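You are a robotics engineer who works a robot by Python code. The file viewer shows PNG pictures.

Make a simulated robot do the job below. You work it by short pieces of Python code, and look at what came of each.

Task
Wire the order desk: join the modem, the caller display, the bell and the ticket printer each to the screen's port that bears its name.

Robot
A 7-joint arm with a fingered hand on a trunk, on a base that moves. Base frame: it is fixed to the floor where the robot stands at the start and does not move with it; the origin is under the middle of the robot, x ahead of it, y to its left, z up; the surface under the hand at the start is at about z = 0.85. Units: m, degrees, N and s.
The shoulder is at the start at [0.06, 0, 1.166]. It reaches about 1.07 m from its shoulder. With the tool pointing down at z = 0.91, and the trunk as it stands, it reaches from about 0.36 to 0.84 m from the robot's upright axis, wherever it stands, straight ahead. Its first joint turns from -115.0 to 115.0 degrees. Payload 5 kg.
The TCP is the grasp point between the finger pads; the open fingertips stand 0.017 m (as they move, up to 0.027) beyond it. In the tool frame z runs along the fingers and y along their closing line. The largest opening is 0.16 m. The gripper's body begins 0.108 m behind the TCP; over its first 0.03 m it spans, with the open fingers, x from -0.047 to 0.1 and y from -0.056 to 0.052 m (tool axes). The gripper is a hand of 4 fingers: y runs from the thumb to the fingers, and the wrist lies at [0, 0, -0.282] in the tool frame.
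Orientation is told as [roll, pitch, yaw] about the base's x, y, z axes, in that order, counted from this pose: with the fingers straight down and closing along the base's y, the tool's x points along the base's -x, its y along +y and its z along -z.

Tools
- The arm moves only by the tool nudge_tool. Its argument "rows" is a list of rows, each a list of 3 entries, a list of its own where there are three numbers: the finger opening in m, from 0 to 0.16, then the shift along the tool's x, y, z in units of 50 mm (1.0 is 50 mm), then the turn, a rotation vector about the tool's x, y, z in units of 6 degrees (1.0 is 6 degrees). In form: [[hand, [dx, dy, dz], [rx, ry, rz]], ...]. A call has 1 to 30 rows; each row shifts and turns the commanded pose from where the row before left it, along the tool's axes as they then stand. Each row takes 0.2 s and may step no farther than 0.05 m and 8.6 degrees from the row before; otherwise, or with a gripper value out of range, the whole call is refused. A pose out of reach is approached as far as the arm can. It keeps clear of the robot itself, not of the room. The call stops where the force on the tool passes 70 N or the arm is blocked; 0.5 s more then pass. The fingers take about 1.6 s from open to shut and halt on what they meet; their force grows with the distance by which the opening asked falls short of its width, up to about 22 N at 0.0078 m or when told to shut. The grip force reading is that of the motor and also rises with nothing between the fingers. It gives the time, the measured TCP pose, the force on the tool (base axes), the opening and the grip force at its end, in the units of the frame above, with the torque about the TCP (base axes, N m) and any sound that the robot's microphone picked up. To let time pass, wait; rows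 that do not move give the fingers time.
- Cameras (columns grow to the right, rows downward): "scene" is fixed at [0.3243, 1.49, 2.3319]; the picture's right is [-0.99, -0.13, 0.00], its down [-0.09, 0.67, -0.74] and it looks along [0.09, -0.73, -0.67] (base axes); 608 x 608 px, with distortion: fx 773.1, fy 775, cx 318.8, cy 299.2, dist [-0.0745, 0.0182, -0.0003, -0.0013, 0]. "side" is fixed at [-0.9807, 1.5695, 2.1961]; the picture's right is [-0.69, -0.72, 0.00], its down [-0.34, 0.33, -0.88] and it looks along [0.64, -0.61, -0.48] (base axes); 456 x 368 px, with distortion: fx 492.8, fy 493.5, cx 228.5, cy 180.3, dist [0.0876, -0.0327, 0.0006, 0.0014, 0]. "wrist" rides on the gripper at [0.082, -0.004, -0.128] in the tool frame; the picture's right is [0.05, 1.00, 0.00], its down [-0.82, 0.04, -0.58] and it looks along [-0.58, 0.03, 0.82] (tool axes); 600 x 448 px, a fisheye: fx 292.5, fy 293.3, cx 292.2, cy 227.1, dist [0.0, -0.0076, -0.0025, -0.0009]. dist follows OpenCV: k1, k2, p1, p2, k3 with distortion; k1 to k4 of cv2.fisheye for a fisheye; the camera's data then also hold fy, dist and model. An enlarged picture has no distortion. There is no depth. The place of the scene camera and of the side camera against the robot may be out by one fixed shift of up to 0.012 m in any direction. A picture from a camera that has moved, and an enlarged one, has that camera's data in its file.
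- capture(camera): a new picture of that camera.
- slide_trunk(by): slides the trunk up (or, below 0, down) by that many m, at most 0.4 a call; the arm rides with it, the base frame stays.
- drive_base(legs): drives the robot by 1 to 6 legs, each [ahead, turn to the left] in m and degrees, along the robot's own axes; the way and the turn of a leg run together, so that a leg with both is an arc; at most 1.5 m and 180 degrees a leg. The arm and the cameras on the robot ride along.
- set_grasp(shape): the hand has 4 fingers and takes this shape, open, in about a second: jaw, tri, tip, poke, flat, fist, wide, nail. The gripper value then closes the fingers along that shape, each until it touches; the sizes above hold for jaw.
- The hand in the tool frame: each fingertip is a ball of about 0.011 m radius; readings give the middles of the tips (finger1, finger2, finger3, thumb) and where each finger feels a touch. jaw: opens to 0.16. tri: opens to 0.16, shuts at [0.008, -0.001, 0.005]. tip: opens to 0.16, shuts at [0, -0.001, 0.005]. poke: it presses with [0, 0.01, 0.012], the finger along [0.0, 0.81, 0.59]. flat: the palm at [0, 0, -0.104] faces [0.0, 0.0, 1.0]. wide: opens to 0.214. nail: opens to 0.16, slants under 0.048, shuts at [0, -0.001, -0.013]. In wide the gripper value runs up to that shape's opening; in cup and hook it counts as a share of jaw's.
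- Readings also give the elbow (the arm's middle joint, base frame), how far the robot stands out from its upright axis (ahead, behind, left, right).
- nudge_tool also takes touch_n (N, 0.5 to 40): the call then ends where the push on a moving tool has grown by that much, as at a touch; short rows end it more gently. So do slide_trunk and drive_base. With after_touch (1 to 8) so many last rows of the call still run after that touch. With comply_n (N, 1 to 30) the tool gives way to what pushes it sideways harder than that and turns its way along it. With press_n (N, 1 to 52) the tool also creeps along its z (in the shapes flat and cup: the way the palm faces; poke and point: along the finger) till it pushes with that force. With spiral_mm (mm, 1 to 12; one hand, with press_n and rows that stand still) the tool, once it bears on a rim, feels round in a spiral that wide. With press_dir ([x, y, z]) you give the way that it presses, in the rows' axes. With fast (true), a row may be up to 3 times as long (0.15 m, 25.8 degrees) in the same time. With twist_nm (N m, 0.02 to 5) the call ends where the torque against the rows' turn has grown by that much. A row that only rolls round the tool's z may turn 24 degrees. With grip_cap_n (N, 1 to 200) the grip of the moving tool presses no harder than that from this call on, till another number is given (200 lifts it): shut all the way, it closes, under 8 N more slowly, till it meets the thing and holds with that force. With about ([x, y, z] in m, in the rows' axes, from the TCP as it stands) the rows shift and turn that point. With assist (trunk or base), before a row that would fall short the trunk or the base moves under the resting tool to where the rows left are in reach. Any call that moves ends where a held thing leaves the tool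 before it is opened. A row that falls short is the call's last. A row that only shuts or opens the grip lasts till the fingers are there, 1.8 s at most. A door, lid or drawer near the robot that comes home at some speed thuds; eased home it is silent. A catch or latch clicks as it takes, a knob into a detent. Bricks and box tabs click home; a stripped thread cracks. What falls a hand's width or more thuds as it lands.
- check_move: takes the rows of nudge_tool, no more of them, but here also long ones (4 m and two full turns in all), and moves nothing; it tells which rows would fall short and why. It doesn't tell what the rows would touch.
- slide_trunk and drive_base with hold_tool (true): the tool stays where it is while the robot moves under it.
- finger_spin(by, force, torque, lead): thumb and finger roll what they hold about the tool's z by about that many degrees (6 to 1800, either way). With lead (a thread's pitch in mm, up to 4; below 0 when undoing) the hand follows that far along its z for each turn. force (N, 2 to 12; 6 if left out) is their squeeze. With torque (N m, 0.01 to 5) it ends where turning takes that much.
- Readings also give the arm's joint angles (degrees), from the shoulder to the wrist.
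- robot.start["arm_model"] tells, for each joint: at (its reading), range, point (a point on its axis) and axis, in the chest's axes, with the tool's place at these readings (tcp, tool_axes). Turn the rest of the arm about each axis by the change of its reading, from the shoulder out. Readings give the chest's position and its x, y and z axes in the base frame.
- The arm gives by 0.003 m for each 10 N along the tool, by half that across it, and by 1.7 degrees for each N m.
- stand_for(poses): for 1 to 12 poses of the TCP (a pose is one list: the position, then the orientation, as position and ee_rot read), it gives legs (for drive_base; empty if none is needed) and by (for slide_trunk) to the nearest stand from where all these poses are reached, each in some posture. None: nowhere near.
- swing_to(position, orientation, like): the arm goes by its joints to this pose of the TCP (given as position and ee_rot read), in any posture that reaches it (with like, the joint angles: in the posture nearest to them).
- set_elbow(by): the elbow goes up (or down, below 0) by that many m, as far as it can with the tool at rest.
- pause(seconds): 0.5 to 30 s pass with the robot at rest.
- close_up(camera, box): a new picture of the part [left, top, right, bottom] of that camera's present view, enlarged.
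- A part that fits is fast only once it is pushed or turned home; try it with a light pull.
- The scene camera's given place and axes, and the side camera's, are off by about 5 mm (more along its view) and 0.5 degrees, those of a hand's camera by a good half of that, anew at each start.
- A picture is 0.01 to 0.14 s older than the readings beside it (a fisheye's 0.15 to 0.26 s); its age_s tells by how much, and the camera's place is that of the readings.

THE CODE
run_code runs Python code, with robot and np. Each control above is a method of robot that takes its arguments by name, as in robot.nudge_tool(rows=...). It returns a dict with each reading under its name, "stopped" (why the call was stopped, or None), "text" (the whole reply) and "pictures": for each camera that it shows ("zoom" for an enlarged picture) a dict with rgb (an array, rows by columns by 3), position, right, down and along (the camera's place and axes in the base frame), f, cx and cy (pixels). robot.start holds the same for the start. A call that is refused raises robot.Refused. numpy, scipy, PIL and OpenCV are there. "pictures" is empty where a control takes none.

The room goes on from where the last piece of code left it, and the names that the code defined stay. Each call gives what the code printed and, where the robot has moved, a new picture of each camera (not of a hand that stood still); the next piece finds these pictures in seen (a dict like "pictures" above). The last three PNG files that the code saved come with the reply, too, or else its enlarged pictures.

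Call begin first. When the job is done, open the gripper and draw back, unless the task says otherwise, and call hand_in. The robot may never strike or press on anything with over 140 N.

Request:
begin()

```text
The code runs in /workdir/runs/start0.
t: 0.0
position: [0.4232, 0.3448, 1.2735]
ee_rot: [0.2, -0.1, 0.1]
contact_force: [0.3, 0.8, -1.2]
ft_torque: [-0.01, -0.01, 0.01]
width: 0.16
gripper_force: 0.1
shape: jaw
fingertips: [[0.0307, 0.0899, 0.0065], [0.0, 0.0903, 0.0074], [-0.0297, 0.09, 0.0066], [0.0003, -0.0918, 0.0035]]
joint angles: [-16.3, 11.3, 32.5, 83.7, -39.0, 104.9, -74.4]
elbow: [0.1575, 0.0522, 1.54]
trunk travel left (down, up): [-0.775, 0.215]
robot x, y, heading: [0.0012, -0.0032, -0.0]
stands out: [0.482, 0.302, 0.447, 0.345]
chest position: [-0.0003, 0.0002, 1.165]
chest axes: [[1.0, 0.0, 0.0], [0.0, 1.0, -0.0002], [0.0, 0.0002, 1.0]]
at 0 s; pictures: scene, wrist, side
```

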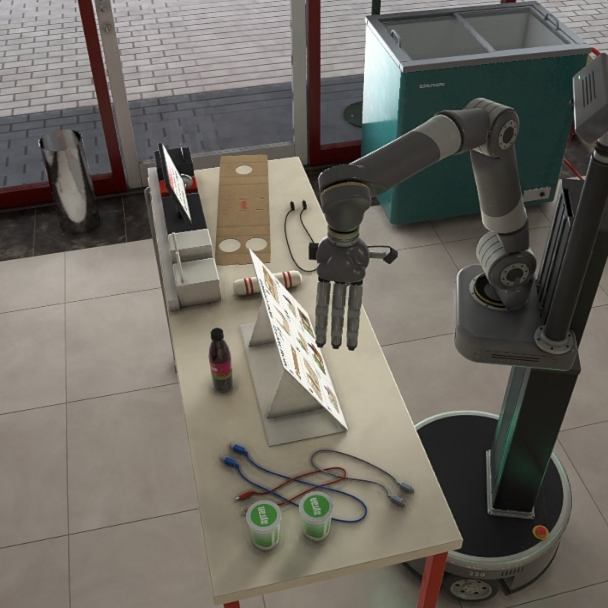

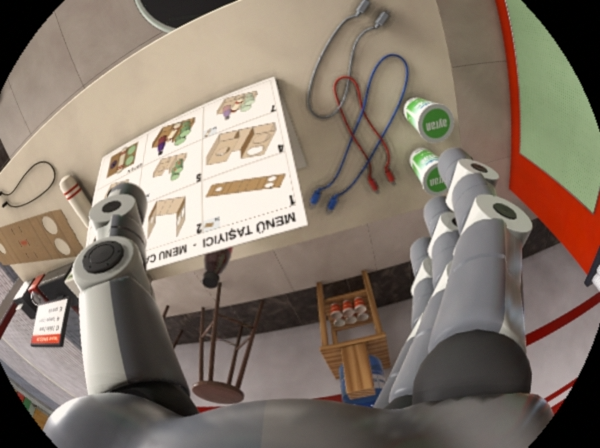

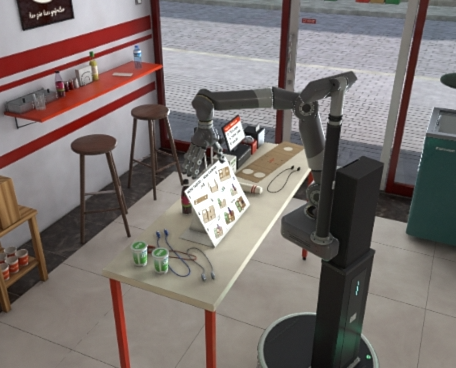

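```python
import numpy as np, json
from PIL import Image
print({k:v for k,v in robot.start.items() if k not in ('pictures','text')})
def save(p,name):
    Image.fromarray(np.asarray(p['rgb']).astype(np.uint8)).save(name)
r=robot.close_up(camera='scene',box=[130,130,330,330]); save(r['pictures']['zoom'],'a.png')
print({k:v for k,v in r['pictures']['zoom'].items() if k!='rgb'}, r['pictures']['zoom']['rgb'].shape)
r=robot.close_up(camera='scene',box=[200,400,440,580]); save(r['pictures']['zoom'],'b.png')
r=robot.close_up(camera='side',box=[190,100,320,210]); save(r['pictures']['zoom'],'c.png')
```

```text
{'stopped': None, 't': 0.0, 'position': [0.4232, 0.3448, 1.2735], 'ee_rot': [0.2, -0.1, 0.1], 'contact_force': [0.3, 0.8, -1.2], 'ft_torque': [-0.01, -0.01, 0.01], 'width': 0.16, 'gripper_force': 0.1, 'shape': 'jaw', 'fingertips': [[0.0307, 0.0899, 0.0065], [0.0, 0.0903, 0.0074], [-0.0297, 0.09, 0.0066], [0.0003, -0.0918, 0.0035]], 'joint angles': [-16.3, 11.3, 32.5, 83.7, -39.0, 104.9, -74.4], 'elbow': [0.1575, 0.0522, 1.54], 'trunk travel left (down, up)': [-0.775, 0.215], 'robot x, y, heading': [0.0012, -0.0032, -0.0], 'stands out': [0.482, 0.302, 0.447, 0.345], 'chest position': [-0.0003, 0.0002, 1.165], 'chest axes': [[1.0, 0.0, 0.0], [0.0, 1.0, -0.0002], [0.0, 0.0002, 1.0]], 'arm_model': {'at': [-16.3, 11.3, 32.5, 83.73, -39.04, 104.85, -74.4], 'range': [[-112.0, 112.0], [-18.0, 155.0], [-147.0, 147.0], [2.0, 147.0], [-164.0, 164.0], [-164.0, 164.0], [-172.0, 172.0]], 'point': [[0.06, -0.0002, -0.0999], [0.06, -0.0002, 0.0001], [0.0818, 0.0062, 0.1139], [0.1581, 0.0506, 0.3729], [0.2457, 0.1438, 0.405], [0.4221, 0.3441, 0.3898], [0.4221, 0.3442, 0.3198]], 'axis': [[0.0, 0.0002, -1.0], [-0.2807, 0.9598, 0.0001], [0.188, 0.0548, 0.9806], [-0.7424, 0.6616, 0.1054], [0.6597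, 0.7494, -0.057], [-0.233, 0.8346, -0.4992], [0.0, 0.0012, -1.0]], 'slides': [False, False, False, False, False, False, False], 'tcp': [0.4221, 0.3445, 0.1081], 'tool_axes': [[-1.0, -0.0001, 0.0], [-0.0001, 1.0, 0.0012], [0.0, 0.0012, -1.0]]}}
{'position': array([0.3243, 1.49  , 2.3319]), 'right': array([-0.9918, -0.1281,  0.    ]), 'down': array([-0.0864,  0.6686, -0.7386]), 'along': array([ 0.0946, -0.7325, -0.6741]), 'f': 2335.6, 'cx': 573.9, 'cy': 514.1, 'age_s': 0.097} (608, 608, 3)
at 0 s; pictures: a.png, b.png, c.png
```

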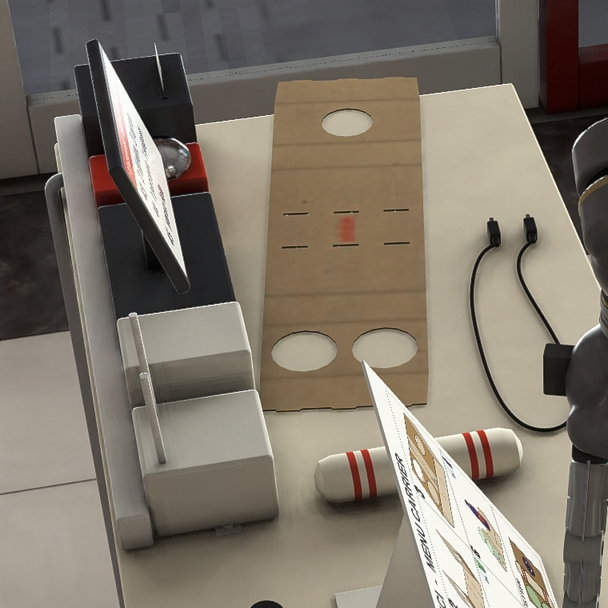

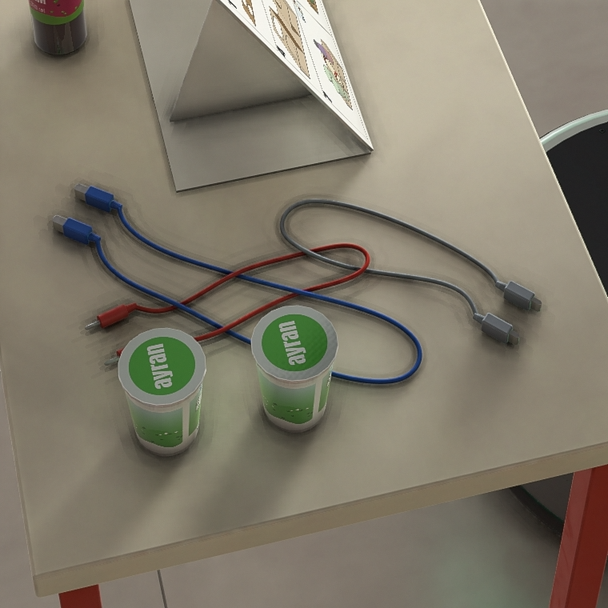

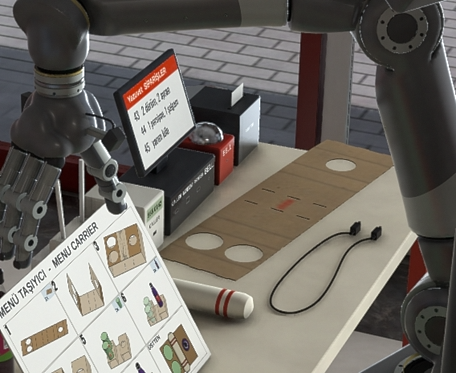

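```python
import cv2
from scipy.spatial.transform import Rotation as Rot
for k,p in robot.start['pictures'].items(): print(k,{a:b for a,b in p.items() if a!='rgb'})
def ray(p,u,v):
    f=p['f']; fy=p.get('fy',f); cx=p['cx']; cy=p['cy']
    d=p.get('dist'); m=p.get('model')
    K=np.array([[f,0,cx],[0,fy,cy],[0,0,1.]])
    pt=np.array([[[u,v]]],float)
    if d is None: x,y=(u-cx)/f,(v-cy)/fy
    elif m and 'fish' in str(m): x,y=cv2.fisheye.undistortPoints(pt,K,np.array(d,float)[:4])[0,0]
    else: x,y=cv2.undistortPoints(pt,K,np.array(d,float))[0,0]
    r=np.array(p['right'])*x+np.array(p['down'])*y+np.array(p['along'])
    return np.array(p['position'],float),r/np.linalg.norm(r)
def onz(p,u,v,z=0.85):
    o,r=ray(p,u,v); return o+r*(z-o[2])/r[2]
def onx(p,u,v,x):
    o,r=ray(p,u,v); return o+r*(x-o[0])/r[0]
def proj(p,P):
    P=np.array(P,float)-np.array(p['position'])
    c=np.array([P@p['right'],P@p['down'],P@p['along']])
    f=p['f']; fy=p.get('fy',f); cx=p['cx']; cy=p['cy']; d=p.get('dist'); m=p.get('model')
    K=np.array([[f,0,cx],[0,fy,cy],[0,0,1.]])
    if d is None: return np.array([cx+f*c[0]/c[2],cy+fy*c[1]/c[2]])
    if m and 'fish' in str(m):
        rr=np.hypot(c[0],c[1]); th=np.arctan2(rr,c[2]); k=d
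        td=th*(1+k[0]*th**2+k[1]*th**4+k[2]*th**6+k[3]*th**8)
        return np.array([cx+f*td*c[0]/rr,cy+fy*td*c[1]/rr])
    return cv2.projectPoints(c[None],np.zeros(3),np.zeros(3),K,np.array(d,float))[0].ravel()
def tri(obs):
    A=np.zeros((3,3));b=np.zeros(3)
    rs=[ray(*o) for o in obs]
    for o,r in rs:
        M=np.eye(3)-np.outer(r,r);A+=M;b+=M@o
    P=np.linalg.solve(A,b)
    return P,[round(float(np.linalg.norm(np.cross(P-o,r))),4) for o,r in rs]
np.set_printoptions(precision=4,suppress=True)
S=robot.start['pictures']['scene']
for n,(u,v) in dict(c1=(462,541),c2=(213,598),c3=(299,157),c4=(148,170),blue1=(238,449),blue2=(229,462),red1=(243,496),grey1=(407,488),grey2=(398,501),blk1=(292,206),blk2=(304,205),modem=(221,299),modem2=(180,306),pin1=(235,287),pin2=(301,277),sign1=(348,430),sign2=(270,445),cup1=(265,541),cup2=(315,532),card1=(218,264),card2=(270,262),card3=(268,155),card4=(220,156)).items():
    print(n,onz(S,u,v))
```

```text
scene {'position': array([0.3243, 1.49  , 2.3319]), 'right': array([-0.9918, -0.1281,  0.    ]), 'down': array([-0.0864,  0.6686, -0.7386]), 'along': array([ 0.0946, -0.7325, -0.6741]), 'f': 773.1, 'cx': 318.8, 'cy': 299.2, 'fy': 775.0, 'dist': array([-0.0745,  0.0182, -0.0003, -0.0013,  0.    ]), 'model': 'radial', 'age_s': 0.097}
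wrist {'position': array([0.3414, 0.3404, 1.4006]), 'right': array([-0.0509,  0.9987,  0.0021]), 'down': array([0.8151, 0.0404, 0.578 ]), 'along': array([ 0.5771,  0.0312, -0.8161]), 'f': 292.5, 'cx': 292.2, 'cy': 227.1, 'fy': 293.3, 'dist': array([ 0.    , -0.0076, -0.0025, -0.0009]), 'model': 'fisheye', 'age_s': 0.211}
side {'position': array([-0.9807,  1.5695,  2.1961]), 'right': array([-0.6902, -0.7236,  0.    ]), 'down': array([-0.3444,  0.3285, -0.8795]), 'along': array([ 0.6364, -0.607 , -0.4759]), 'f': 492.8, 'cx': 228.5, 'cy': 180.3, 'fy': 493.5, 'dist': array([ 0.0876, -0.0327,  0.0006,  0.0014,  0.    ]), 'model': 'radial', 'age_s': 0.115}
c1 [0.1308 0.5984 0.85  ]
c2 [0.6293 0.7912 0.85  ]
c3 [ 0.6985 -0.8561  0.85  ]
c4 [ 1.2107 -0.7073  0.85  ]
blue1 [0.6539 0.4214 0.85  ]
blue2 [0.6671 0.4605 0.85  ]
red1 [0.6167 0.5466 0.85  ]
grey1 [0.2541 0.479  0.85  ]
grey2 [0.2724 0.5156 0.85  ]
blk1 [ 0.6773 -0.5575  0.85  ]
blk2 [ 0.6391 -0.5681  0.85  ]
modem [ 0.8085 -0.0854  0.85  ]
modem2 [ 0.917  -0.0419  0.85  ]
pin1 [ 0.7796 -0.141   0.85  ]
pin2 [ 0.5964 -0.2092  0.85  ]
sign1 [0.4029 0.3323 0.85  ]
sign2 [0.5812 0.4002 0.85  ]
cup1 [0.5481 0.6507 0.85  ]
cup2 [0.4453 0.6155 0.85  ]
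card1 [ 0.8517 -0.2363  0.85  ]
card2 [ 0.6987 -0.2654  0.85  ]
card3 [ 0.8106 -0.8553  0.85  ]
card4 [ 0.9801 -0.8273  0.85  ]
at 0 s; pictures: none, as the robot has not moved
```

```python
R0=np.diag([-1.,1,-1])
def Rof(e): return Rot.from_euler('xyz',e,degrees=True).as_matrix()@R0
def eul(R): return Rot.from_matrix(R@R0.T).as_euler('xyz',degrees=True)
TH=21.2
XT=np.array([np.cos(np.radians(TH)),np.sin(np.radians(TH)),0]); YT=np.array([-XT[1],XT[0],0]); ZT=np.array([0,0,1.])
C1=np.array([0.1308,0.5984,0])
RT=np.stack([XT,YT,ZT],1)
def T2B(p): return C1+RT@np.array(p,float)
def B2T(p): return RT.T@(np.array(p,float)-C1)
st=dict(robot.start); W=0.16
def upd(r,show=True):
    global st
    st=r
    if show: brief(r)
    return r
def brief(r):
    print('t',r['t'],'posT',B2T(r['position']),'rot',r['ee_rot'],'F_T',RT.T@np.array(r['contact_force']),'w',r['width'],'gf',r['gripper_force'],'stop',r['stopped'])
def pose(): return np.array(st['position'],float),Rof(st['ee_rot'])
def rows_to(p1,R1,w,p0=None,Rs=None,step=0.04,astep=7.5):
    if p0 is None: p0,Rs=pose()
    rv=Rot.from_matrix(Rs.T@R1).as_rotvec()
    n=int(max(1,np.ceil(np.linalg.norm(p1-p0)/step),np.ceil(np.degrees(np.linalg.norm(rv))/astep)))
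    rows=[];R=Rs.copy()
    for i in range(n):
        d=R.T@((p1-p0)/n)
        rows.append([float(w),(d/0.05).tolist(),(np.degrees(rv/n)/6).tolist()])
        R=R@Rot.from_rotvec(rv/n).as_matrix()
    return rows
def goto(p1,R1=None,w=None,step=0.04,astep=7.5,show=True,**kw):
    global W
    if w is not None: W=w
    if R1 is None: R1=pose()[1]
    rows=rows_to(np.array(p1,float),R1,W,step=step,astep=astep)
    for i in range(0,len(rows),30):
        r=upd(robot.nudge_tool(rows=rows[i:i+30],**kw),False)
        if r['stopped']: break
    if show: brief(r)
    return r
def RTt(yaw=0,pitch=0,roll=0): return Rof([roll,pitch,yaw+TH])
for n,(u,v) in dict(c1=(462,541),c2=(213,598),c3=(299,157),c4=(148,170),blue1=(238,449),blue2=(229,462),red1=(243,496),grey1=(407,488),grey2=(398,501),blk1=(292,206),blk2=(304,205),modem=(221,299),modem2=(180,306),pin1=(235,287),pin2=(301,277),sign1=(348,430),sign2=(270,445),cup1=(265,541),cup2=(315,532),card1=(218,264),card2=(270,262),card3=(268,155),card4=(220,156)).items():
    print(n,B2T(onz(S,u,v)))
print('robot',B2T([0,0,0]),'tool',B2T(st['position']))
SD=robot.start['pictures']['side']
P,e=tri([(S,250,250),(SD,221,159)]);print('sign top far',B2T(P),e)
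P,e=tri([(S,284,366),(SD,183,188)]);print('sign top near',B2T(P),e)
P,e=tri([(S,462,541),(SD,214,305)]);print('corner',B2T(P),e)
r=goto(T2B([0.27,-0.16,1.10]),RTt())
print(r['text'])
```

```text
c1 [-0.    0.    0.85]
c2 [ 0.5344 -0.0005  0.85  ]
c3 [ 0.0033 -1.5614  0.85  ]
c4 [ 0.5346 -1.6079  0.85  ]
blue1 [ 0.4237 -0.3542  0.85  ]
blue2 [ 0.4501 -0.3225  0.85  ]
red1 [ 0.4343 -0.224   0.85  ]
grey1 [ 0.0718 -0.1559  0.85  ]
grey2 [ 0.1021 -0.1284  0.85  ]
blk1 [ 0.0915 -1.2753  0.85  ]
blk2 [ 0.052  -1.2713  0.85  ]
modem [ 0.3845 -0.8826  0.85  ]
modem2 [ 0.5014 -0.8813  0.85  ]
pin1 [ 0.3374 -0.924   0.85  ]
pin2 [ 0.1421 -0.9214  0.85  ]
sign1 [ 0.1575 -0.3465  0.85  ]
sign2 [ 0.3483 -0.3477  0.85  ]
cup1 [ 0.4079 -0.1022  0.85  ]
cup2 [ 0.2994 -0.0978  0.85  ]
card1 [ 0.3702 -1.0389  0.85  ]
card2 [ 0.2171 -1.0107  0.85  ]
card3 [ 0.1081 -1.6011  0.85  ]
card4 [ 0.2762 -1.6363  0.85  ]
robot [-0.3383 -0.5106  0.    ] tool [ 0.1809 -0.3422  1.2735]
sign top far [ 0.3125 -0.7465  1.1001] [0.016, 0.016]
sign top near [ 0.3087 -0.3354  1.1252] [0.0012, 0.0012]
corner [-0.0043 -0.0065  0.8392] [0.001, 0.001]
t 1.9 posT [ 0.2687 -0.1607  1.0972] rot [-0.2, 0.4, 21.0] F_T [-0.5899 -0.4147 -0.5   ] w 0.16 gf 0.1 stop None
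t: 1.9
position: [0.4394, 0.5457, 1.0972]
ee_rot: [-0.2, 0.4, 21.0]
contact_force: [-0.4, -0.6, -0.5]
ft_torque: [0.03, 0.01, 0.03]
width: 0.16
gripper_force: 0.1
shape: jaw
fingertips: [[0.0301, 0.0904, 0.006], [0.0001, 0.091, 0.0058], [-0.0297, 0.0898, 0.0059], [0.0003, -0.0918, 0.0035]]
joint angles: [-37.0, 43.1, 33.2, 65.0, -50.3, 93.6, -71.7]
elbow: [0.2756, 0.1901, 1.427]
joints allow a turn about the tool's z of: [260.0, -100.0]
trunk travel left (down, up): [-0.775, 0.215]
robot x, y, heading: [0.0012, -0.0032, -0.0]
stands out: [0.507, 0.302, 0.656, 0.345]
chest position: [-0.0003, -0.0001, 1.1651]
chest axes: [[1.0, 0.0, 0.0], [0.0, 1.0, 0.0001], [0.0, -0.0001, 1.0]]
at 2 s; pictures: scene, wrist, side
```

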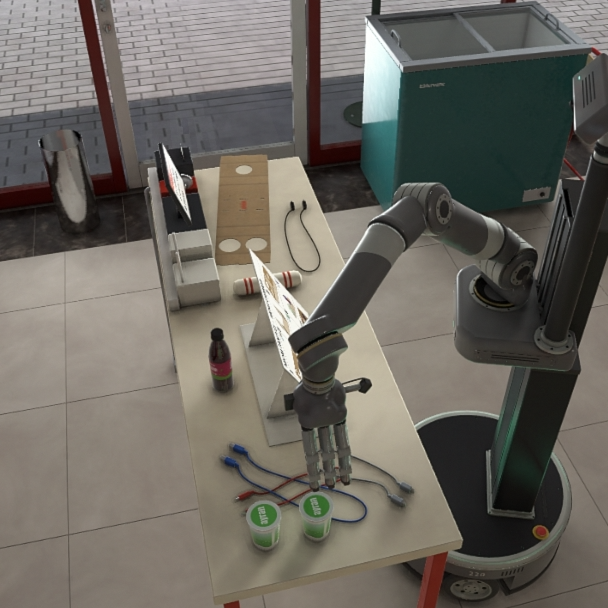

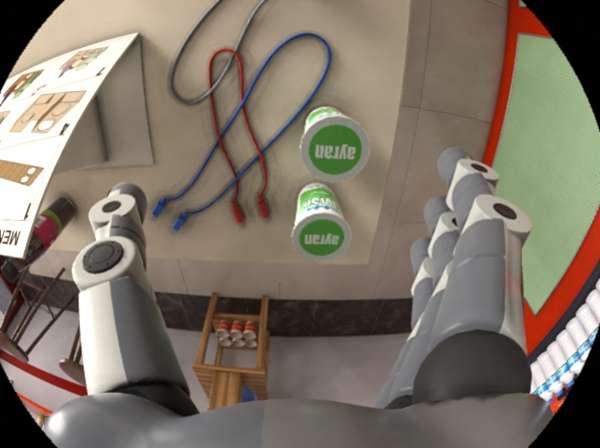

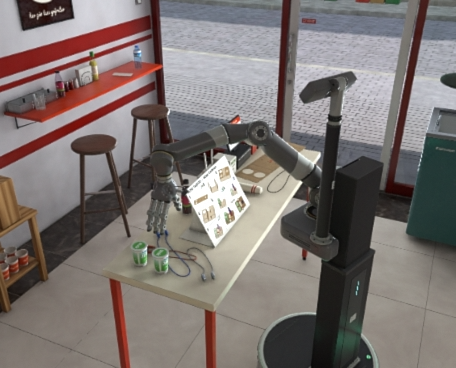

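```python
def zoom(cam,box,name,flip=False):
    r=robot.close_up(camera=cam,box=[int(b) for b in box]); p=r['pictures']['zoom']
    im=np.asarray(p['rgb']).astype(np.uint8)
    Image.fromarray(im[::-1,::-1] if flip else im).save(name); return p
z1=zoom('wrist',[140,160,290,250],'a.png')
z2=zoom('scene',[210,430,290,530],'b.png')
z3=zoom('scene',[360,455,440,525],'c.png')
W0=seen['wrist']
```

```text
at 2 s; pictures: a.png, b.png, c.png
```

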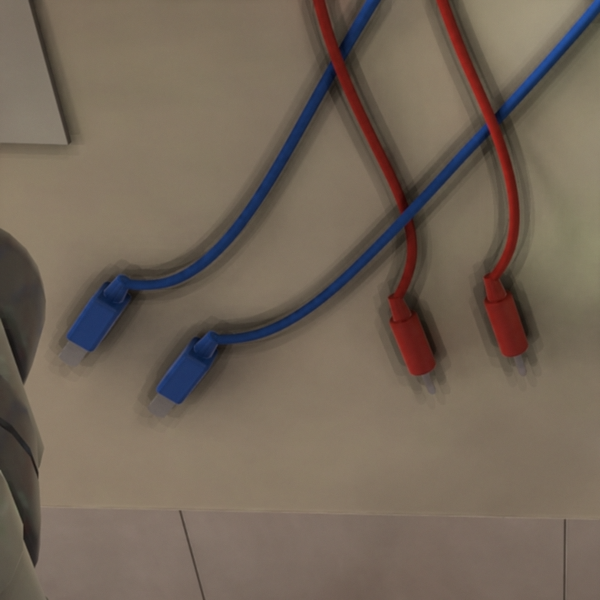

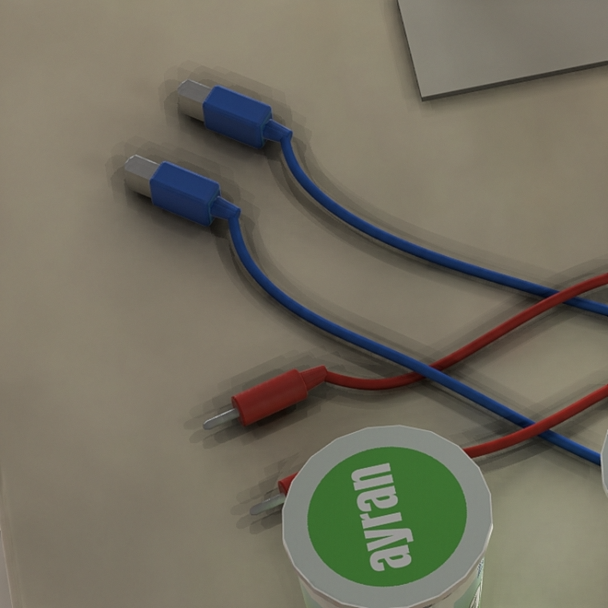

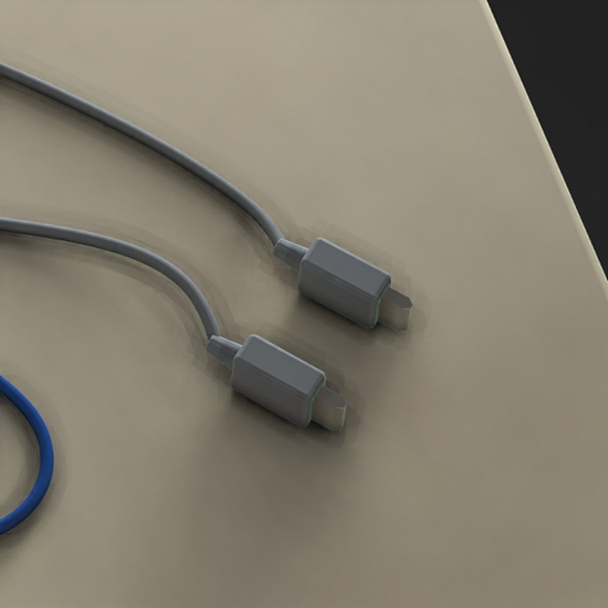

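```python
import time
goto(T2B([0.12,-0.2,1.30]),RTt())
goto([0.47,0.0,1.30],Rof([0,0,0]))
def base_T():
    x,y,h=st['robot x, y, heading']; p=B2T([x,y,0]); return p[0],p[1],h-TH
def wrap(a): return (a+180)%360-180
def drive_to(X,Y,H=0,back=False):
    x,y,h=base_T(); d=np.hypot(X-x,Y-y); a=np.degrees(np.arctan2(Y-y,X-x))
    if back: a=wrap(a+180); d=-d
    legs=[[0,float(wrap(a-h))],[float(d),0],[0,float(wrap(H-a))]]
    print(legs)
    r=upd(robot.drive_base(legs=legs)); print('base',base_T()); return r
r=drive_to(-0.36,-1.18,0)
print(r['text'])
```

```text
t 3.8 posT [ 0.1202 -0.201   1.3005] rot [0.4, -0.3, 21.3] F_T [ 0.586  -0.9781  0.2   ] w 0.16 gf 0.1 stop None
t 7.2 posT [ 0.0991 -0.6805  1.3055] rot [-0.2, 0.2, 0.0] F_T [-0.2588 -0.1141 -0.2   ] w 0.16 gf 0.0 stop None
[[0, -70.65914806076472], [0.6663313012257889, 0], [0, 91.85914806076471]]
t 17.8 posT [ 0.1072 -1.1746  1.3057] rot [-0.3, 0.1, 22.0] F_T [-0.7611 -0.0266  0.1   ] w 0.16 gf 0.0 stop None
base (np.float64(-0.3615225007210263), np.float64(-1.177342656779417), 0.8000000000000007)
t: 17.8
position: [0.6555, -0.4579, 1.3057]
ee_rot: [-0.3, 0.1, 22.0]
contact_force: [-0.7, -0.3, 0.1]
ft_torque: [-0.01, 0.02, -0.02]
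width: 0.16
gripper_force: 0.0
shape: jaw
fingertips: [[0.0301, 0.0904, 0.006], [0.0001, 0.091, 0.0058], [-0.0297, 0.0898, 0.0059], [0.0003, -0.0918, 0.0035]]
joint angles: [3.0, -3.6, 3.0, 94.6, -34.7, 108.1, -124.6]
elbow: [0.2891, -0.6047, 1.5542]
trunk travel left (down, up): [-0.775, 0.215]
robot x, y, heading: [0.2195, -0.63, 22.0]
stands out: [0.534, 0.302, 0.345, 0.345]
chest position: [0.2189, -0.6331, 1.1673]
chest axes: [[0.9274, 0.3741, 0.0], [-0.3741, 0.9274, 0.0], [0.0001, 0.0, 1.0]]
at 18 s; pictures: scene, wrist, side
```

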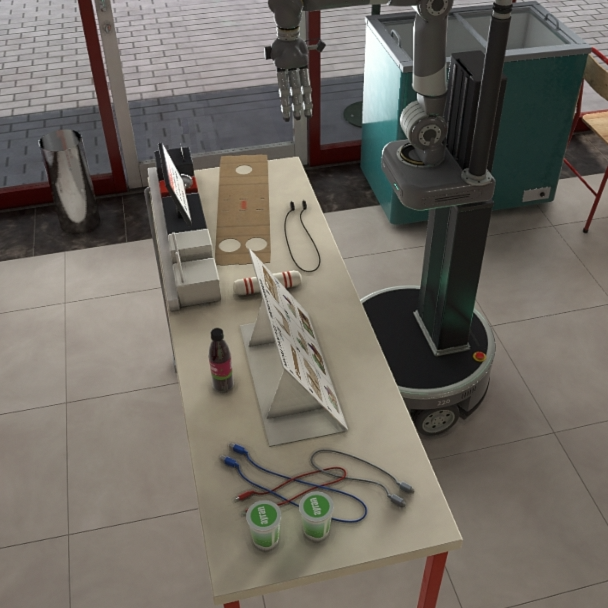

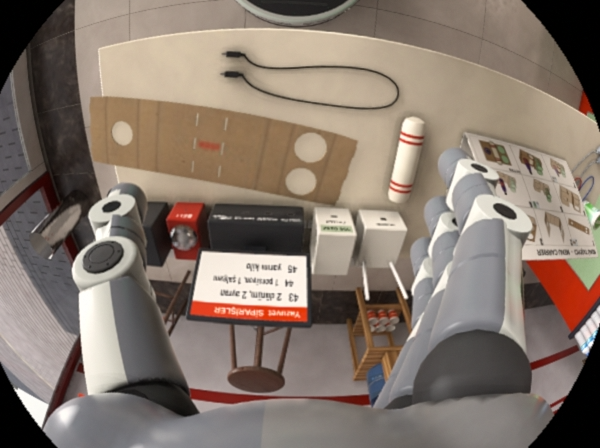

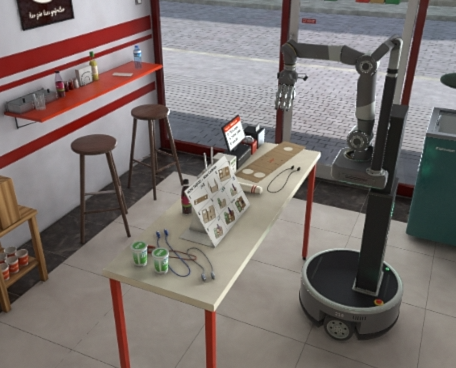

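```python
r=goto(T2B([0.27,-1.2,0.95]),RTt(pitch=-30))
print(r['text'])
W1=r['pictures']['wrist']
z1=zoom('wrist',[170,120,420,330],'a.png',True)
```

```text
t 20.3 posT [ 0.2704 -1.1993  0.9505] rot [0.2, -30.1, 21.1] F_T [0.5385 0.0057 0.4   ] w 0.16 gf 0.1 stop None
t: 20.3
position: [0.8166, -0.4219, 0.9505]
ee_rot: [0.2, -30.1, 21.1]
contact_force: [0.5, 0.2, 0.4]
ft_torque: [0.01, -0.02, 0.0]
width: 0.16
gripper_force: 0.1
shape: jaw
fingertips: [[0.0301, 0.0904, 0.006], [0.0001, 0.091, 0.0058], [-0.0297, 0.0898, 0.0059], [0.0003, -0.0918, 0.0035]]
joint angles: [6.2, 23.5, 3.4, 124.3, 1.1, 2.5, -94.9]
elbow: [0.4584, -0.5573, 1.507]
joints allow a turn about the tool's z of: [350.0, -150.0]
trunk travel left (down, up): [-0.775, 0.215]
robot x, y, heading: [0.2195, -0.63, 21.9]
stands out: [0.679, 0.302, 0.345, 0.345]
chest position: [0.2183, -0.6319, 1.1665]
chest axes: [[0.9278, 0.373, 0.0004], [-0.373, 0.9278, -0.0002], [-0.0005, 0.0001, 1.0]]
Traceback (most recent call last):
  File "code6", line 4, in <module>
    W1=r['pictures']['wrist']
       ~~~~~~~~~~~~~^^^^^^^^^
KeyError: 'wrist'
at 20 s; pictures: scene, wrist, side
```

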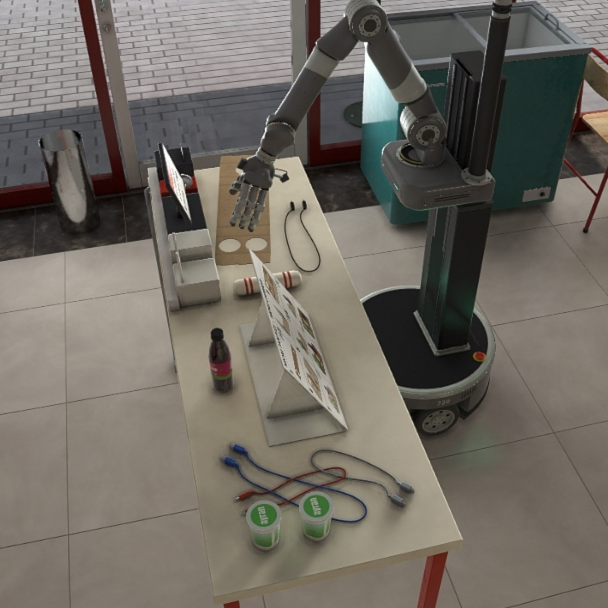

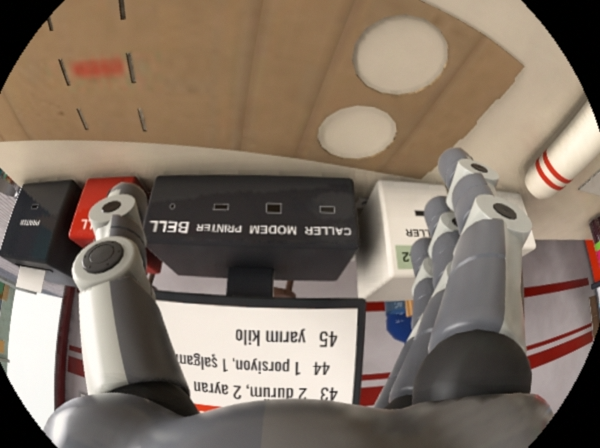

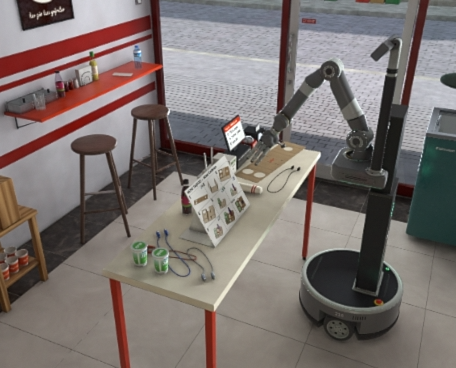

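```python
W1=seen['wrist']
z1=zoom('wrist',[140,120,370,300],'a.png',True)
z2=zoom('wrist',[250,165,350,255],'b.png',True)
z3=zoom('wrist',[150,165,250,255],'c.png',True)
```

```text
at 20 s; pictures: a.png, b.png, c.png
```

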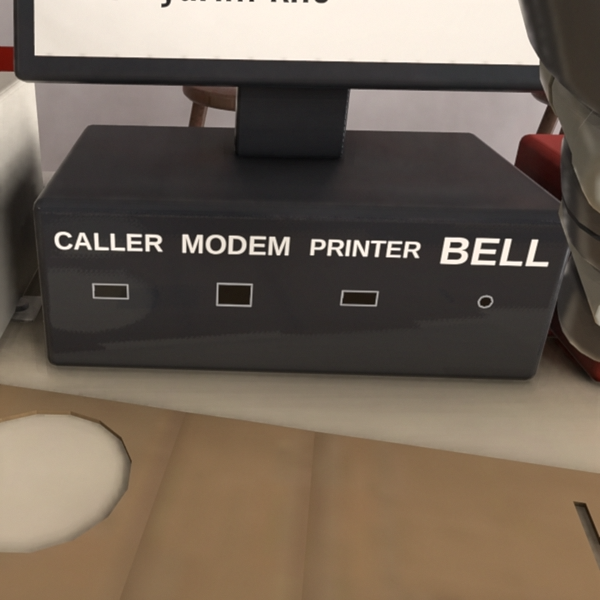

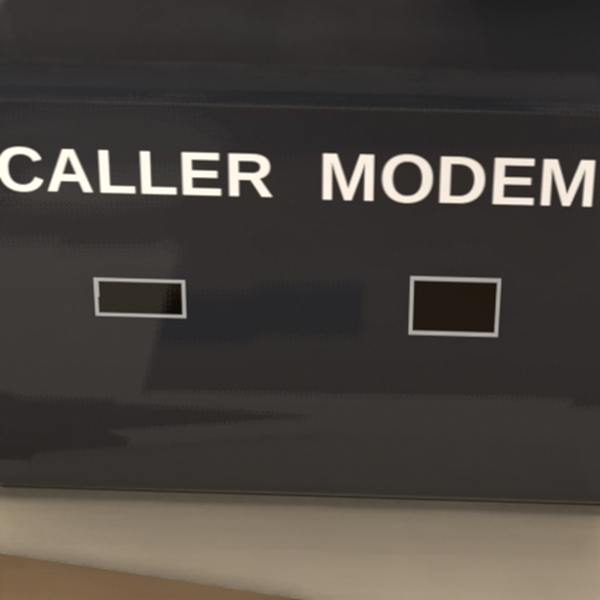

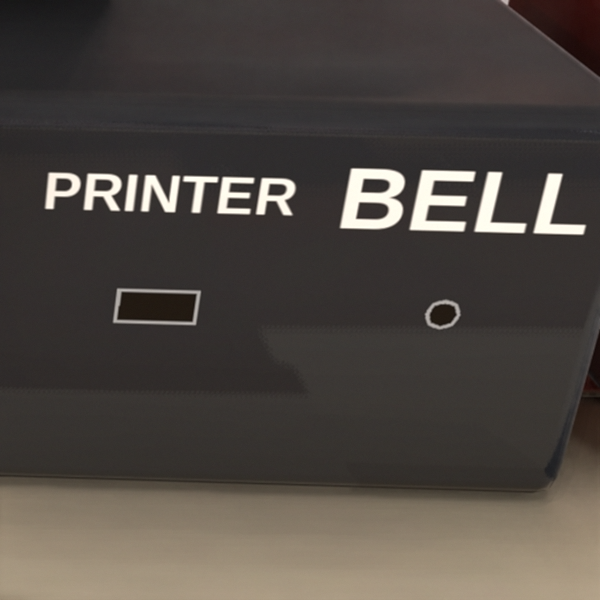

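```python
def cap(cam='wrist'):
    return robot.capture(camera=cam)['pictures'][cam]
r=goto(T2B([0.27,-1.00,0.96]),RTt(pitch=-30))
robot.pause(seconds=0.5)
W2=cap()
zA=zoom('wrist',[190,120,420,300],'a.png',True)
r=goto(T2B([0.27,-1.42,0.95]),RTt(pitch=-30))
robot.pause(seconds=0.5)
W3=cap()
zB=zoom('wrist',[170,120,400,300],'b.png',True)
```

```text
t 21.8 posT [ 0.2673 -1.0011  0.9589] rot [0.0, -30.1, 21.0] F_T [-0.4091  0.0514 -0.5   ] w 0.16 gf 0.1 stop None
t 24.9 posT [ 0.2725 -1.4181  0.9503] rot [-0.1, -29.9, 21.5] F_T [ 0.1865 -0.0723  0.6   ] w 0.16 gf 0.1 stop None
at 25 s; pictures: scene, wrist, side, a.png, b.png
```

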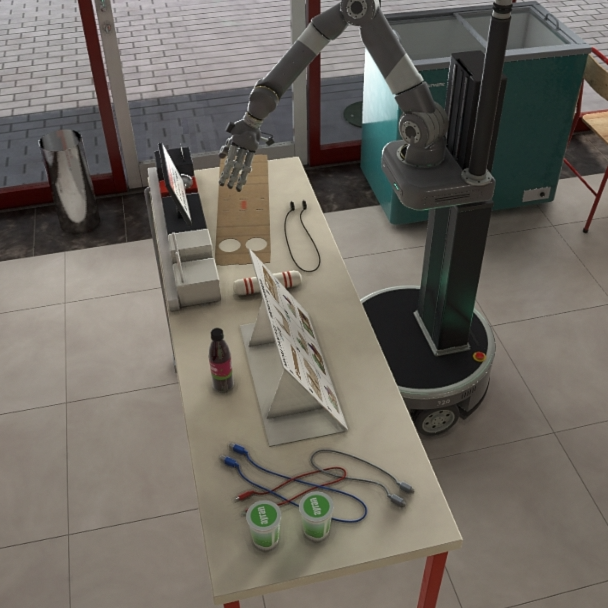

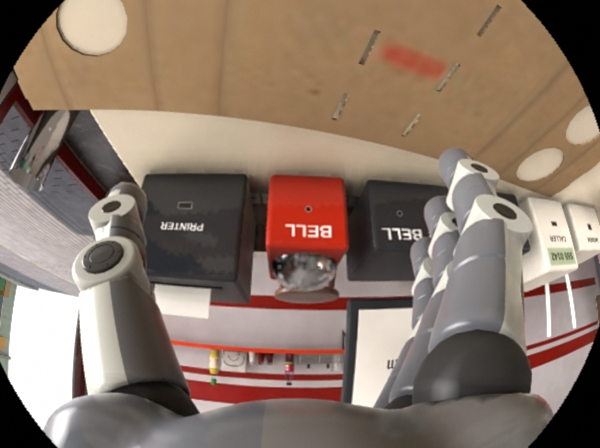

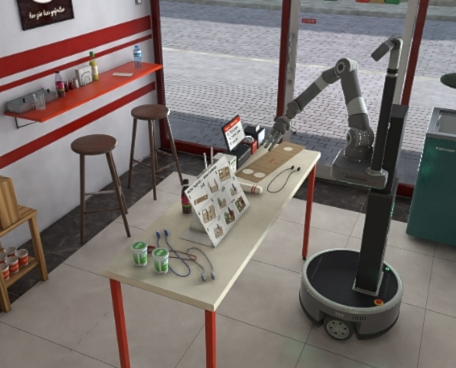

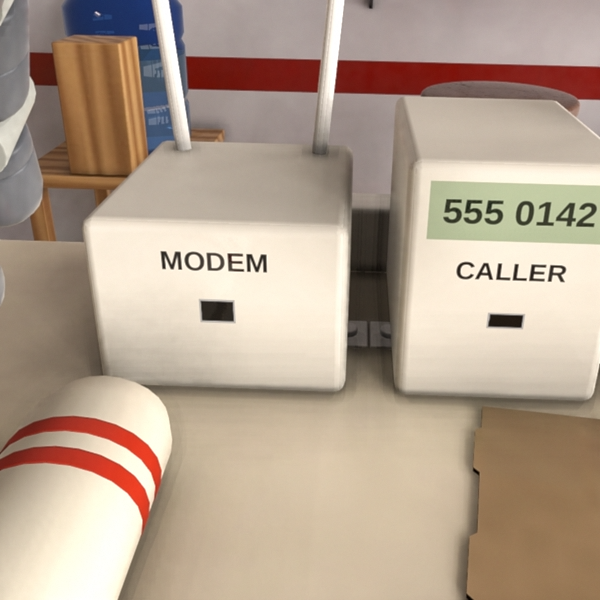

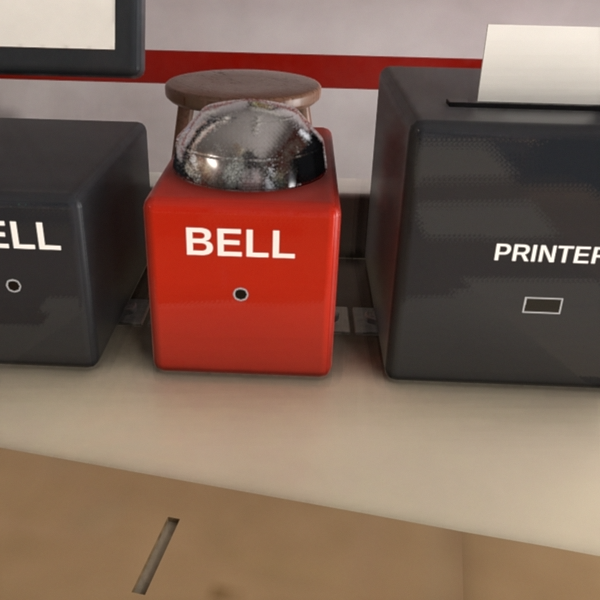

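```python
def fl(p,u,v): return (p,599-u,599-v)
P,e=tri([fl(z1,485,301),fl(zB,13,286)]);print('sBELL',B2T(P),e)
P,e=tri([fl(zA,505,321),(W3,554,224)]);print('caller',B2T(P),e)
P,e=tri([fl(zA,217,311),(W3,590,227)]);print('modem',B2T(P),e)
P,e=tri([fl(zB,542,305),(W1,34.5,205.5)]);print('printer',B2T(P),e)
def onXT(p,u,v,X):
    o,r=ray(p,u,v); o=B2T(o); r=RT.T@r; return o+r*(X-o[0])/r[0]
def onZT(p,u,v,Z):
    return B2T(onz(p,u,v,Z))
X=0.39
for n,o in dict(sC=fl(z1,110,291),sM=fl(z1,234,294),sP=fl(z1,359,298),sB=fl(z1,485,301),sB2=fl(zB,13,286),B=fl(zB,240,294),P=fl(zB,542,305),M=fl(zA,217,311),C=fl(zA,505,321),bot=fl(z1,290,372),top=fl(z1,290,212)).items(): print(n,onXT(*o,X))
Image.fromarray(np.asarray(W2['rgb'])[::-1,::-1]).resize((1200,896),Image.LANCZOS).save('a.png')
print({k:v for k,v in zB.items() if k!='rgb'})
print({k:v for k,v in W3.items() if k!='rgb'})
```

```text
sBELL [ 0.3757 -1.3119  0.8907] [0.0026, 0.0026]
caller [ 0.373  -1.0664  0.8891] [0.0019, 0.0019]
modem [ 0.371  -0.9503  0.8887] [0.0021, 0.0021]
printer [ 0.3778 -1.519   0.8917] [0.002, 0.002]
sC [ 0.39   -1.1601  0.8833]
sM [ 0.39   -1.213   0.8844]
sP [ 0.39   -1.2656  0.8849]
sB [ 0.39   -1.3179  0.886 ]
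sB2 [ 0.39   -1.3045  0.8799]
B [ 0.39   -1.4003  0.8812]
P [ 0.39   -1.5242  0.8829]
M [ 0.39   -0.9462  0.8801]
C [ 0.39   -1.0705  0.8816]
bot [ 0.39   -1.2399  0.8461]
top [ 0.39   -1.2334  0.9225]
{'position': array([ 0.7756, -0.6791,  1.0177]), 'right': array([-0.4054,  0.9137, -0.0285]), 'down': array([0.3742, 0.1943, 0.9068]), 'along': array([ 0.8341,  0.3569, -0.4206]), 'f': 687.2, 'cx': 320.9, 'cy': 347.2, 'age_s': 0.208}
{'position': array([ 0.7756, -0.6791,  1.0177]), 'right': array([-0.4054,  0.9137, -0.0285]), 'down': array([0.3742, 0.1943, 0.9068]), 'along': array([ 0.8341,  0.3569, -0.4206]), 'f': 292.5, 'cx': 292.2, 'cy': 227.1, 'fy': 293.3, 'dist': array([ 0.    , -0.0076, -0.0025, -0.0009]), 'model': 'fisheye', 'age_s': 0.208}
at 25 s; pictures: a.png
```

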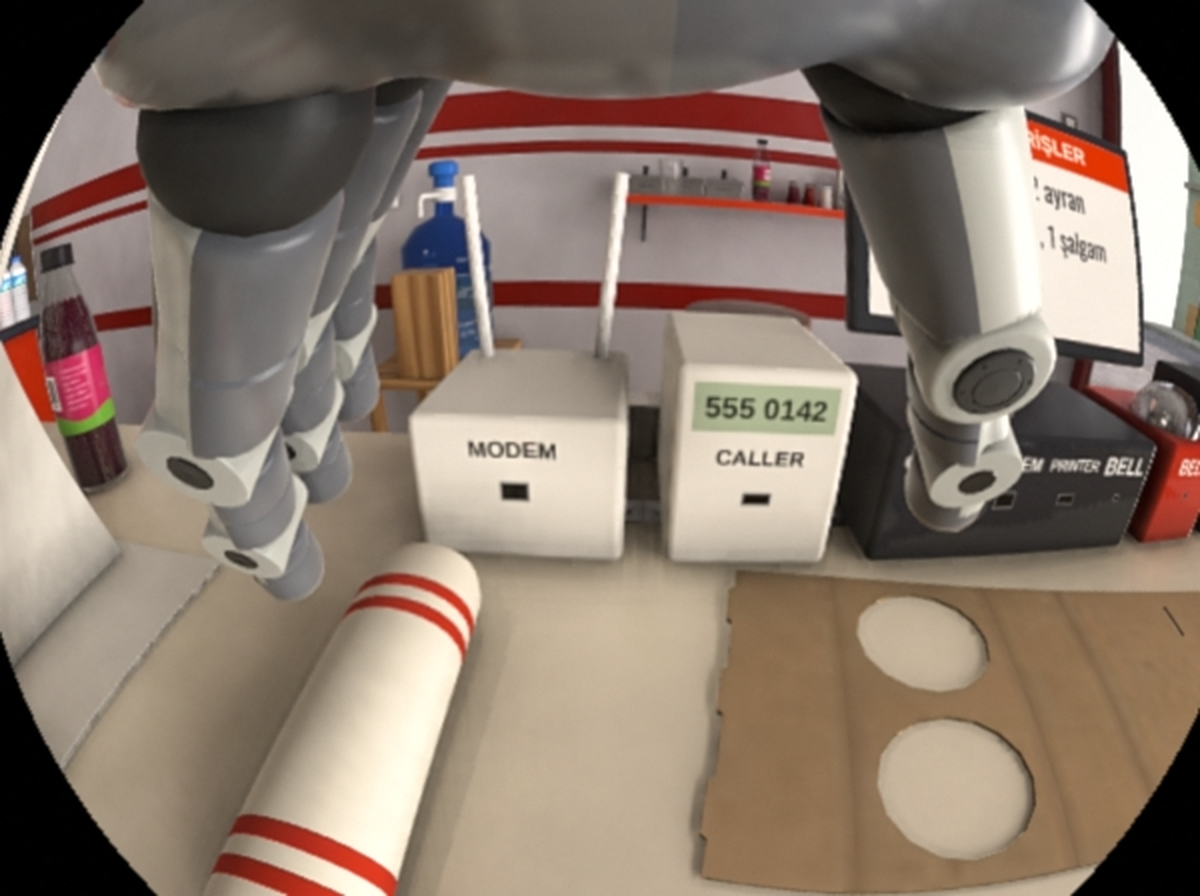

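```python
r=goto(T2B([0.2,-1.25,1.05]),RTt(pitch=-20))
def hold(w,n=1,**kw):
    global W; W=w
    return upd(robot.nudge_tool(rows=[[float(w),[0,0,0],[0,0,0]]]*n,**kw),False)
for sh in ['tri','nail','tip']:
    r=upd(robot.set_grasp(shape=sh),False); print(sh,r['width'],r['fingertips'])
    for w in [0.04,0.015]:
        r=hold(w); print('  ',w,r['width'],r['fingertips'])
    robot.pause(seconds=0.5)
    zoom('scene',[190,60,340,210],sh+'.png')
    globals()['W_'+sh]=cap()
Image.fromarray(np.hstack([np.asarray(globals()['W_'+s]['rgb'])[::-1,::-1] for s in ['tri','nail','tip']])).save('a.png')
```

```text
t 27.1 posT [ 0.2011 -1.2514  1.0518] rot [0.0, -20.0, 21.4] F_T [ 0.4147 -0.5899 -0.2   ] w 0.16 gf 0.0 stop None
tri 0.16 [[0.0301, 0.0904, 0.006], [0.0001, 0.091, 0.0058], [-0.0299, 0.1231, -0.0129], [-0.0008, -0.0929, 0.0033]]
   0.04 0.0398 [[0.0303, 0.0292, 0.006], [0.0002, 0.0292, 0.0051], [-0.0297, 0.1209, -0.0113], [0.0006, -0.0323, 0.0042]]
   0.015 0.014 [[0.0301, 0.0165, 0.0058], [-0.0002, 0.0169, 0.0063], [-0.0298, 0.1237, -0.0146], [-0.0002, -0.0177, 0.0039]]
nail 0.1595 [[0.0298, 0.1143, -0.0067], [0.0008, 0.0889, 0.0063], [-0.0298, 0.125, -0.0155], [-0.0003, -0.0877, 0.0055]]
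   0.04 0.0373 [[0.0303, 0.1244, -0.0156], [-0.0002, 0.0296, -0.0107], [-0.0294, 0.1234, -0.014], [-0.0002, -0.0322, -0.0138]]
   0.015 0.014 [[0.0304, 0.1235, -0.0123], [0.0001, 0.019, -0.0122], [-0.0301, 0.1243, -0.0149], [0.0007, -0.0197, -0.0137]]
tip 0.1586 [[0.0304, 0.1235, -0.0123], [0.0002, 0.0881, 0.0067], [-0.0298, 0.1253, -0.0154], [0.0003, -0.0873, 0.0056]]
   0.04 0.04 [[0.0299, 0.12, -0.011], [-0.0007, 0.0269, 0.0044], [-0.03, 0.1186, -0.0098], [0.0001, -0.0326, 0.0039]]
   0.015 0.0141 [[0.0298, 0.123, -0.0149], [-0.0002, 0.0142, 0.0051], [-0.0301, 0.1228, -0.013], [-0.0006, -0.0187, 0.0026]]
at 44 s; pictures: scene, wrist, side, nail.png, tip.png, a.png
```

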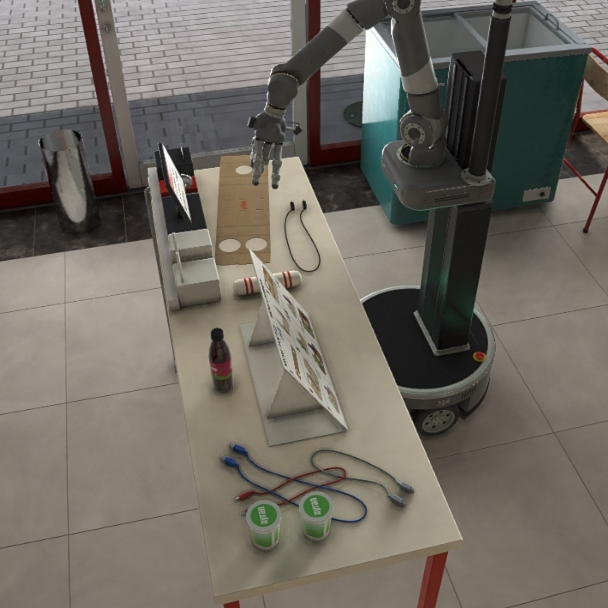

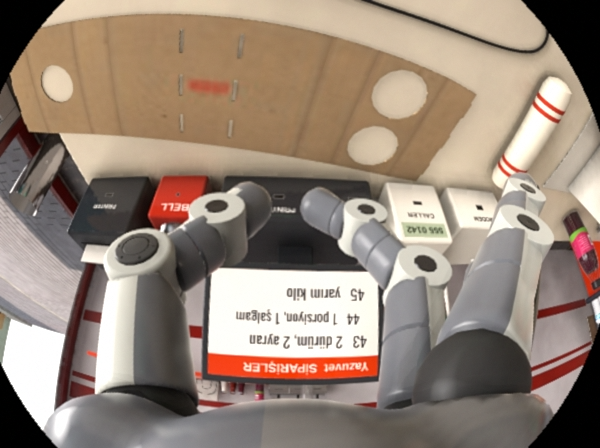

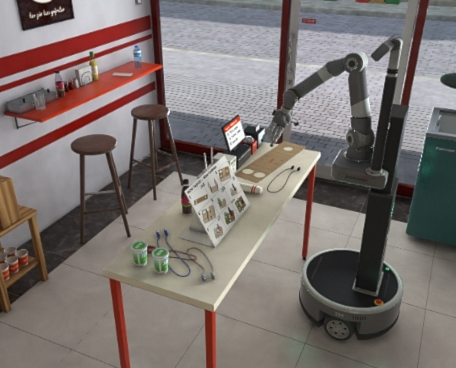

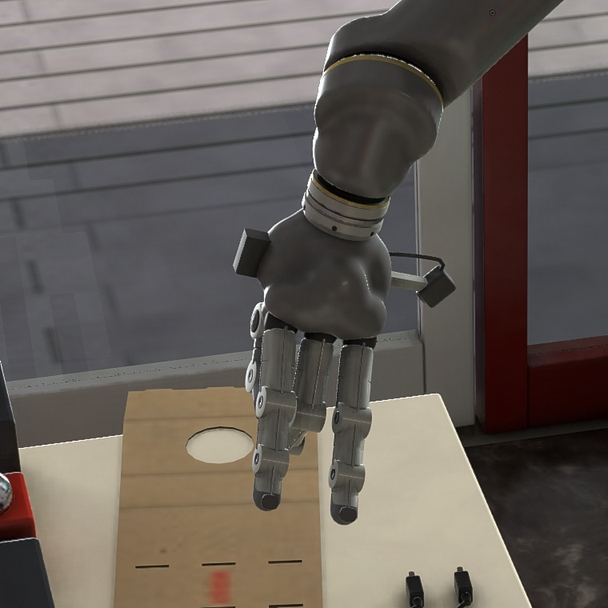

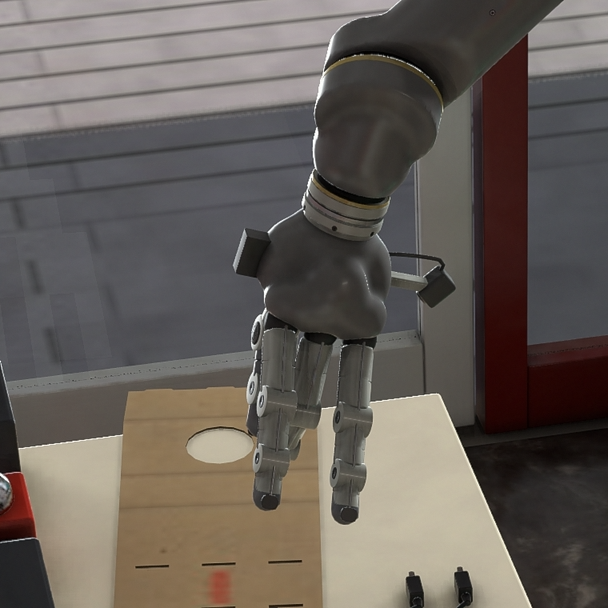

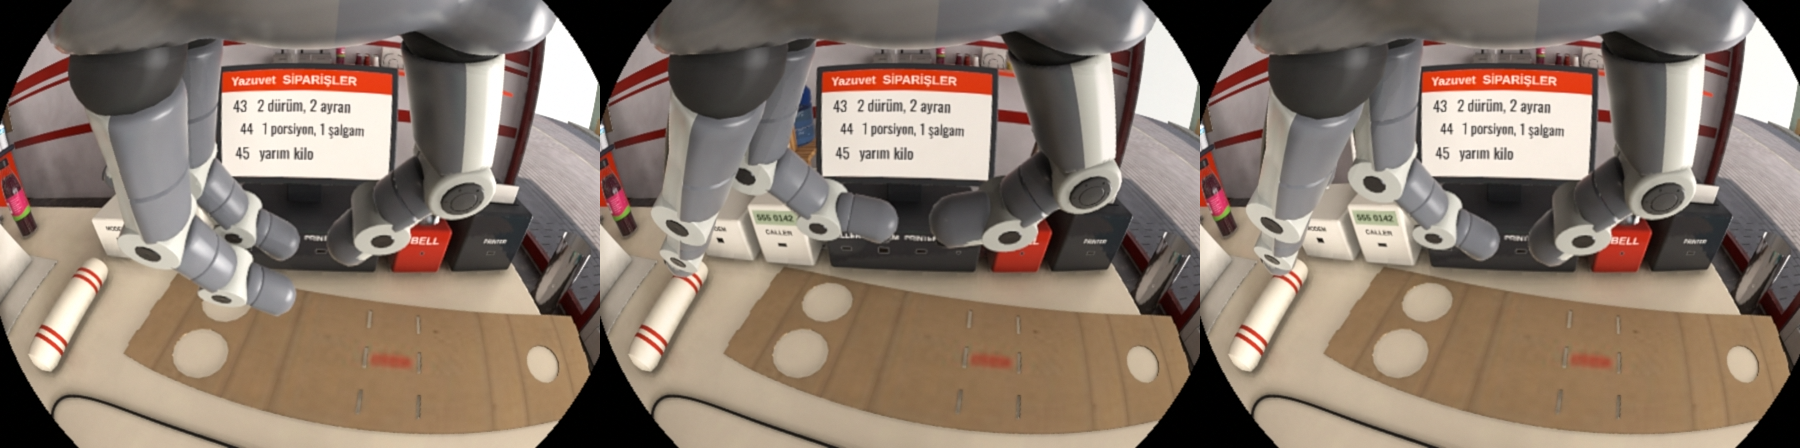

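```python
hold(0.10)
r=goto(T2B([0.10,-1.28,0.92]),RTt(pitch=0))
robot.pause(seconds=0.5)
Wa=cap()
uv=proj(Wa,T2B([0.07,-1.28,0.855]));print(uv)
zk1=zoom('wrist',[uv[0]-65,uv[1]-65,uv[0]+65,uv[1]+65],'a.png',True)
print(st['text'])
```

```text
t 46.9 posT [ 0.0983 -1.2788  0.9179] rot [-0.1, -0.1, 21.3] F_T [ 0.   0.  -0.1] w 0.0973 gf 0.0 stop None
[293.5004 125.3825]
t: 46.9
position: [0.6849, -0.5583, 0.9179]
ee_rot: [-0.1, -0.1, 21.3]
contact_force: [0.0, 0.0, -0.1]
ft_torque: [0.01, -0.01, 0.0]
width: 0.0973
gripper_force: 0.0
shape: tip
fingertips: [[0.0304, 0.1244, -0.0153], [-0.0002, 0.0597, 0.0065], [-0.0301, 0.1246, -0.0155], [-0.0009, -0.0621, 0.0036]]
joint angles: [39.1, 22.8, 27.3, 127.8, -29.1, 38.5, -96.6]
elbow: [0.455, -0.6496, 1.5096]
joints allow a turn about the tool's z of: [360.0, -100.0]
trunk travel left (down, up): [-0.775, 0.215]
robot x, y, heading: [0.2196, -0.63, 21.9]
stands out: [0.515, 0.302, 0.345, 0.345]
chest position: [0.22, -0.6341, 1.1648]
chest axes: [[0.9278, 0.373, 0.0001], [-0.373, 0.9278, -0.0003], [-0.0002, 0.0002, 1.0]]
at 47 s; pictures: scene, wrist, side, a.png
```

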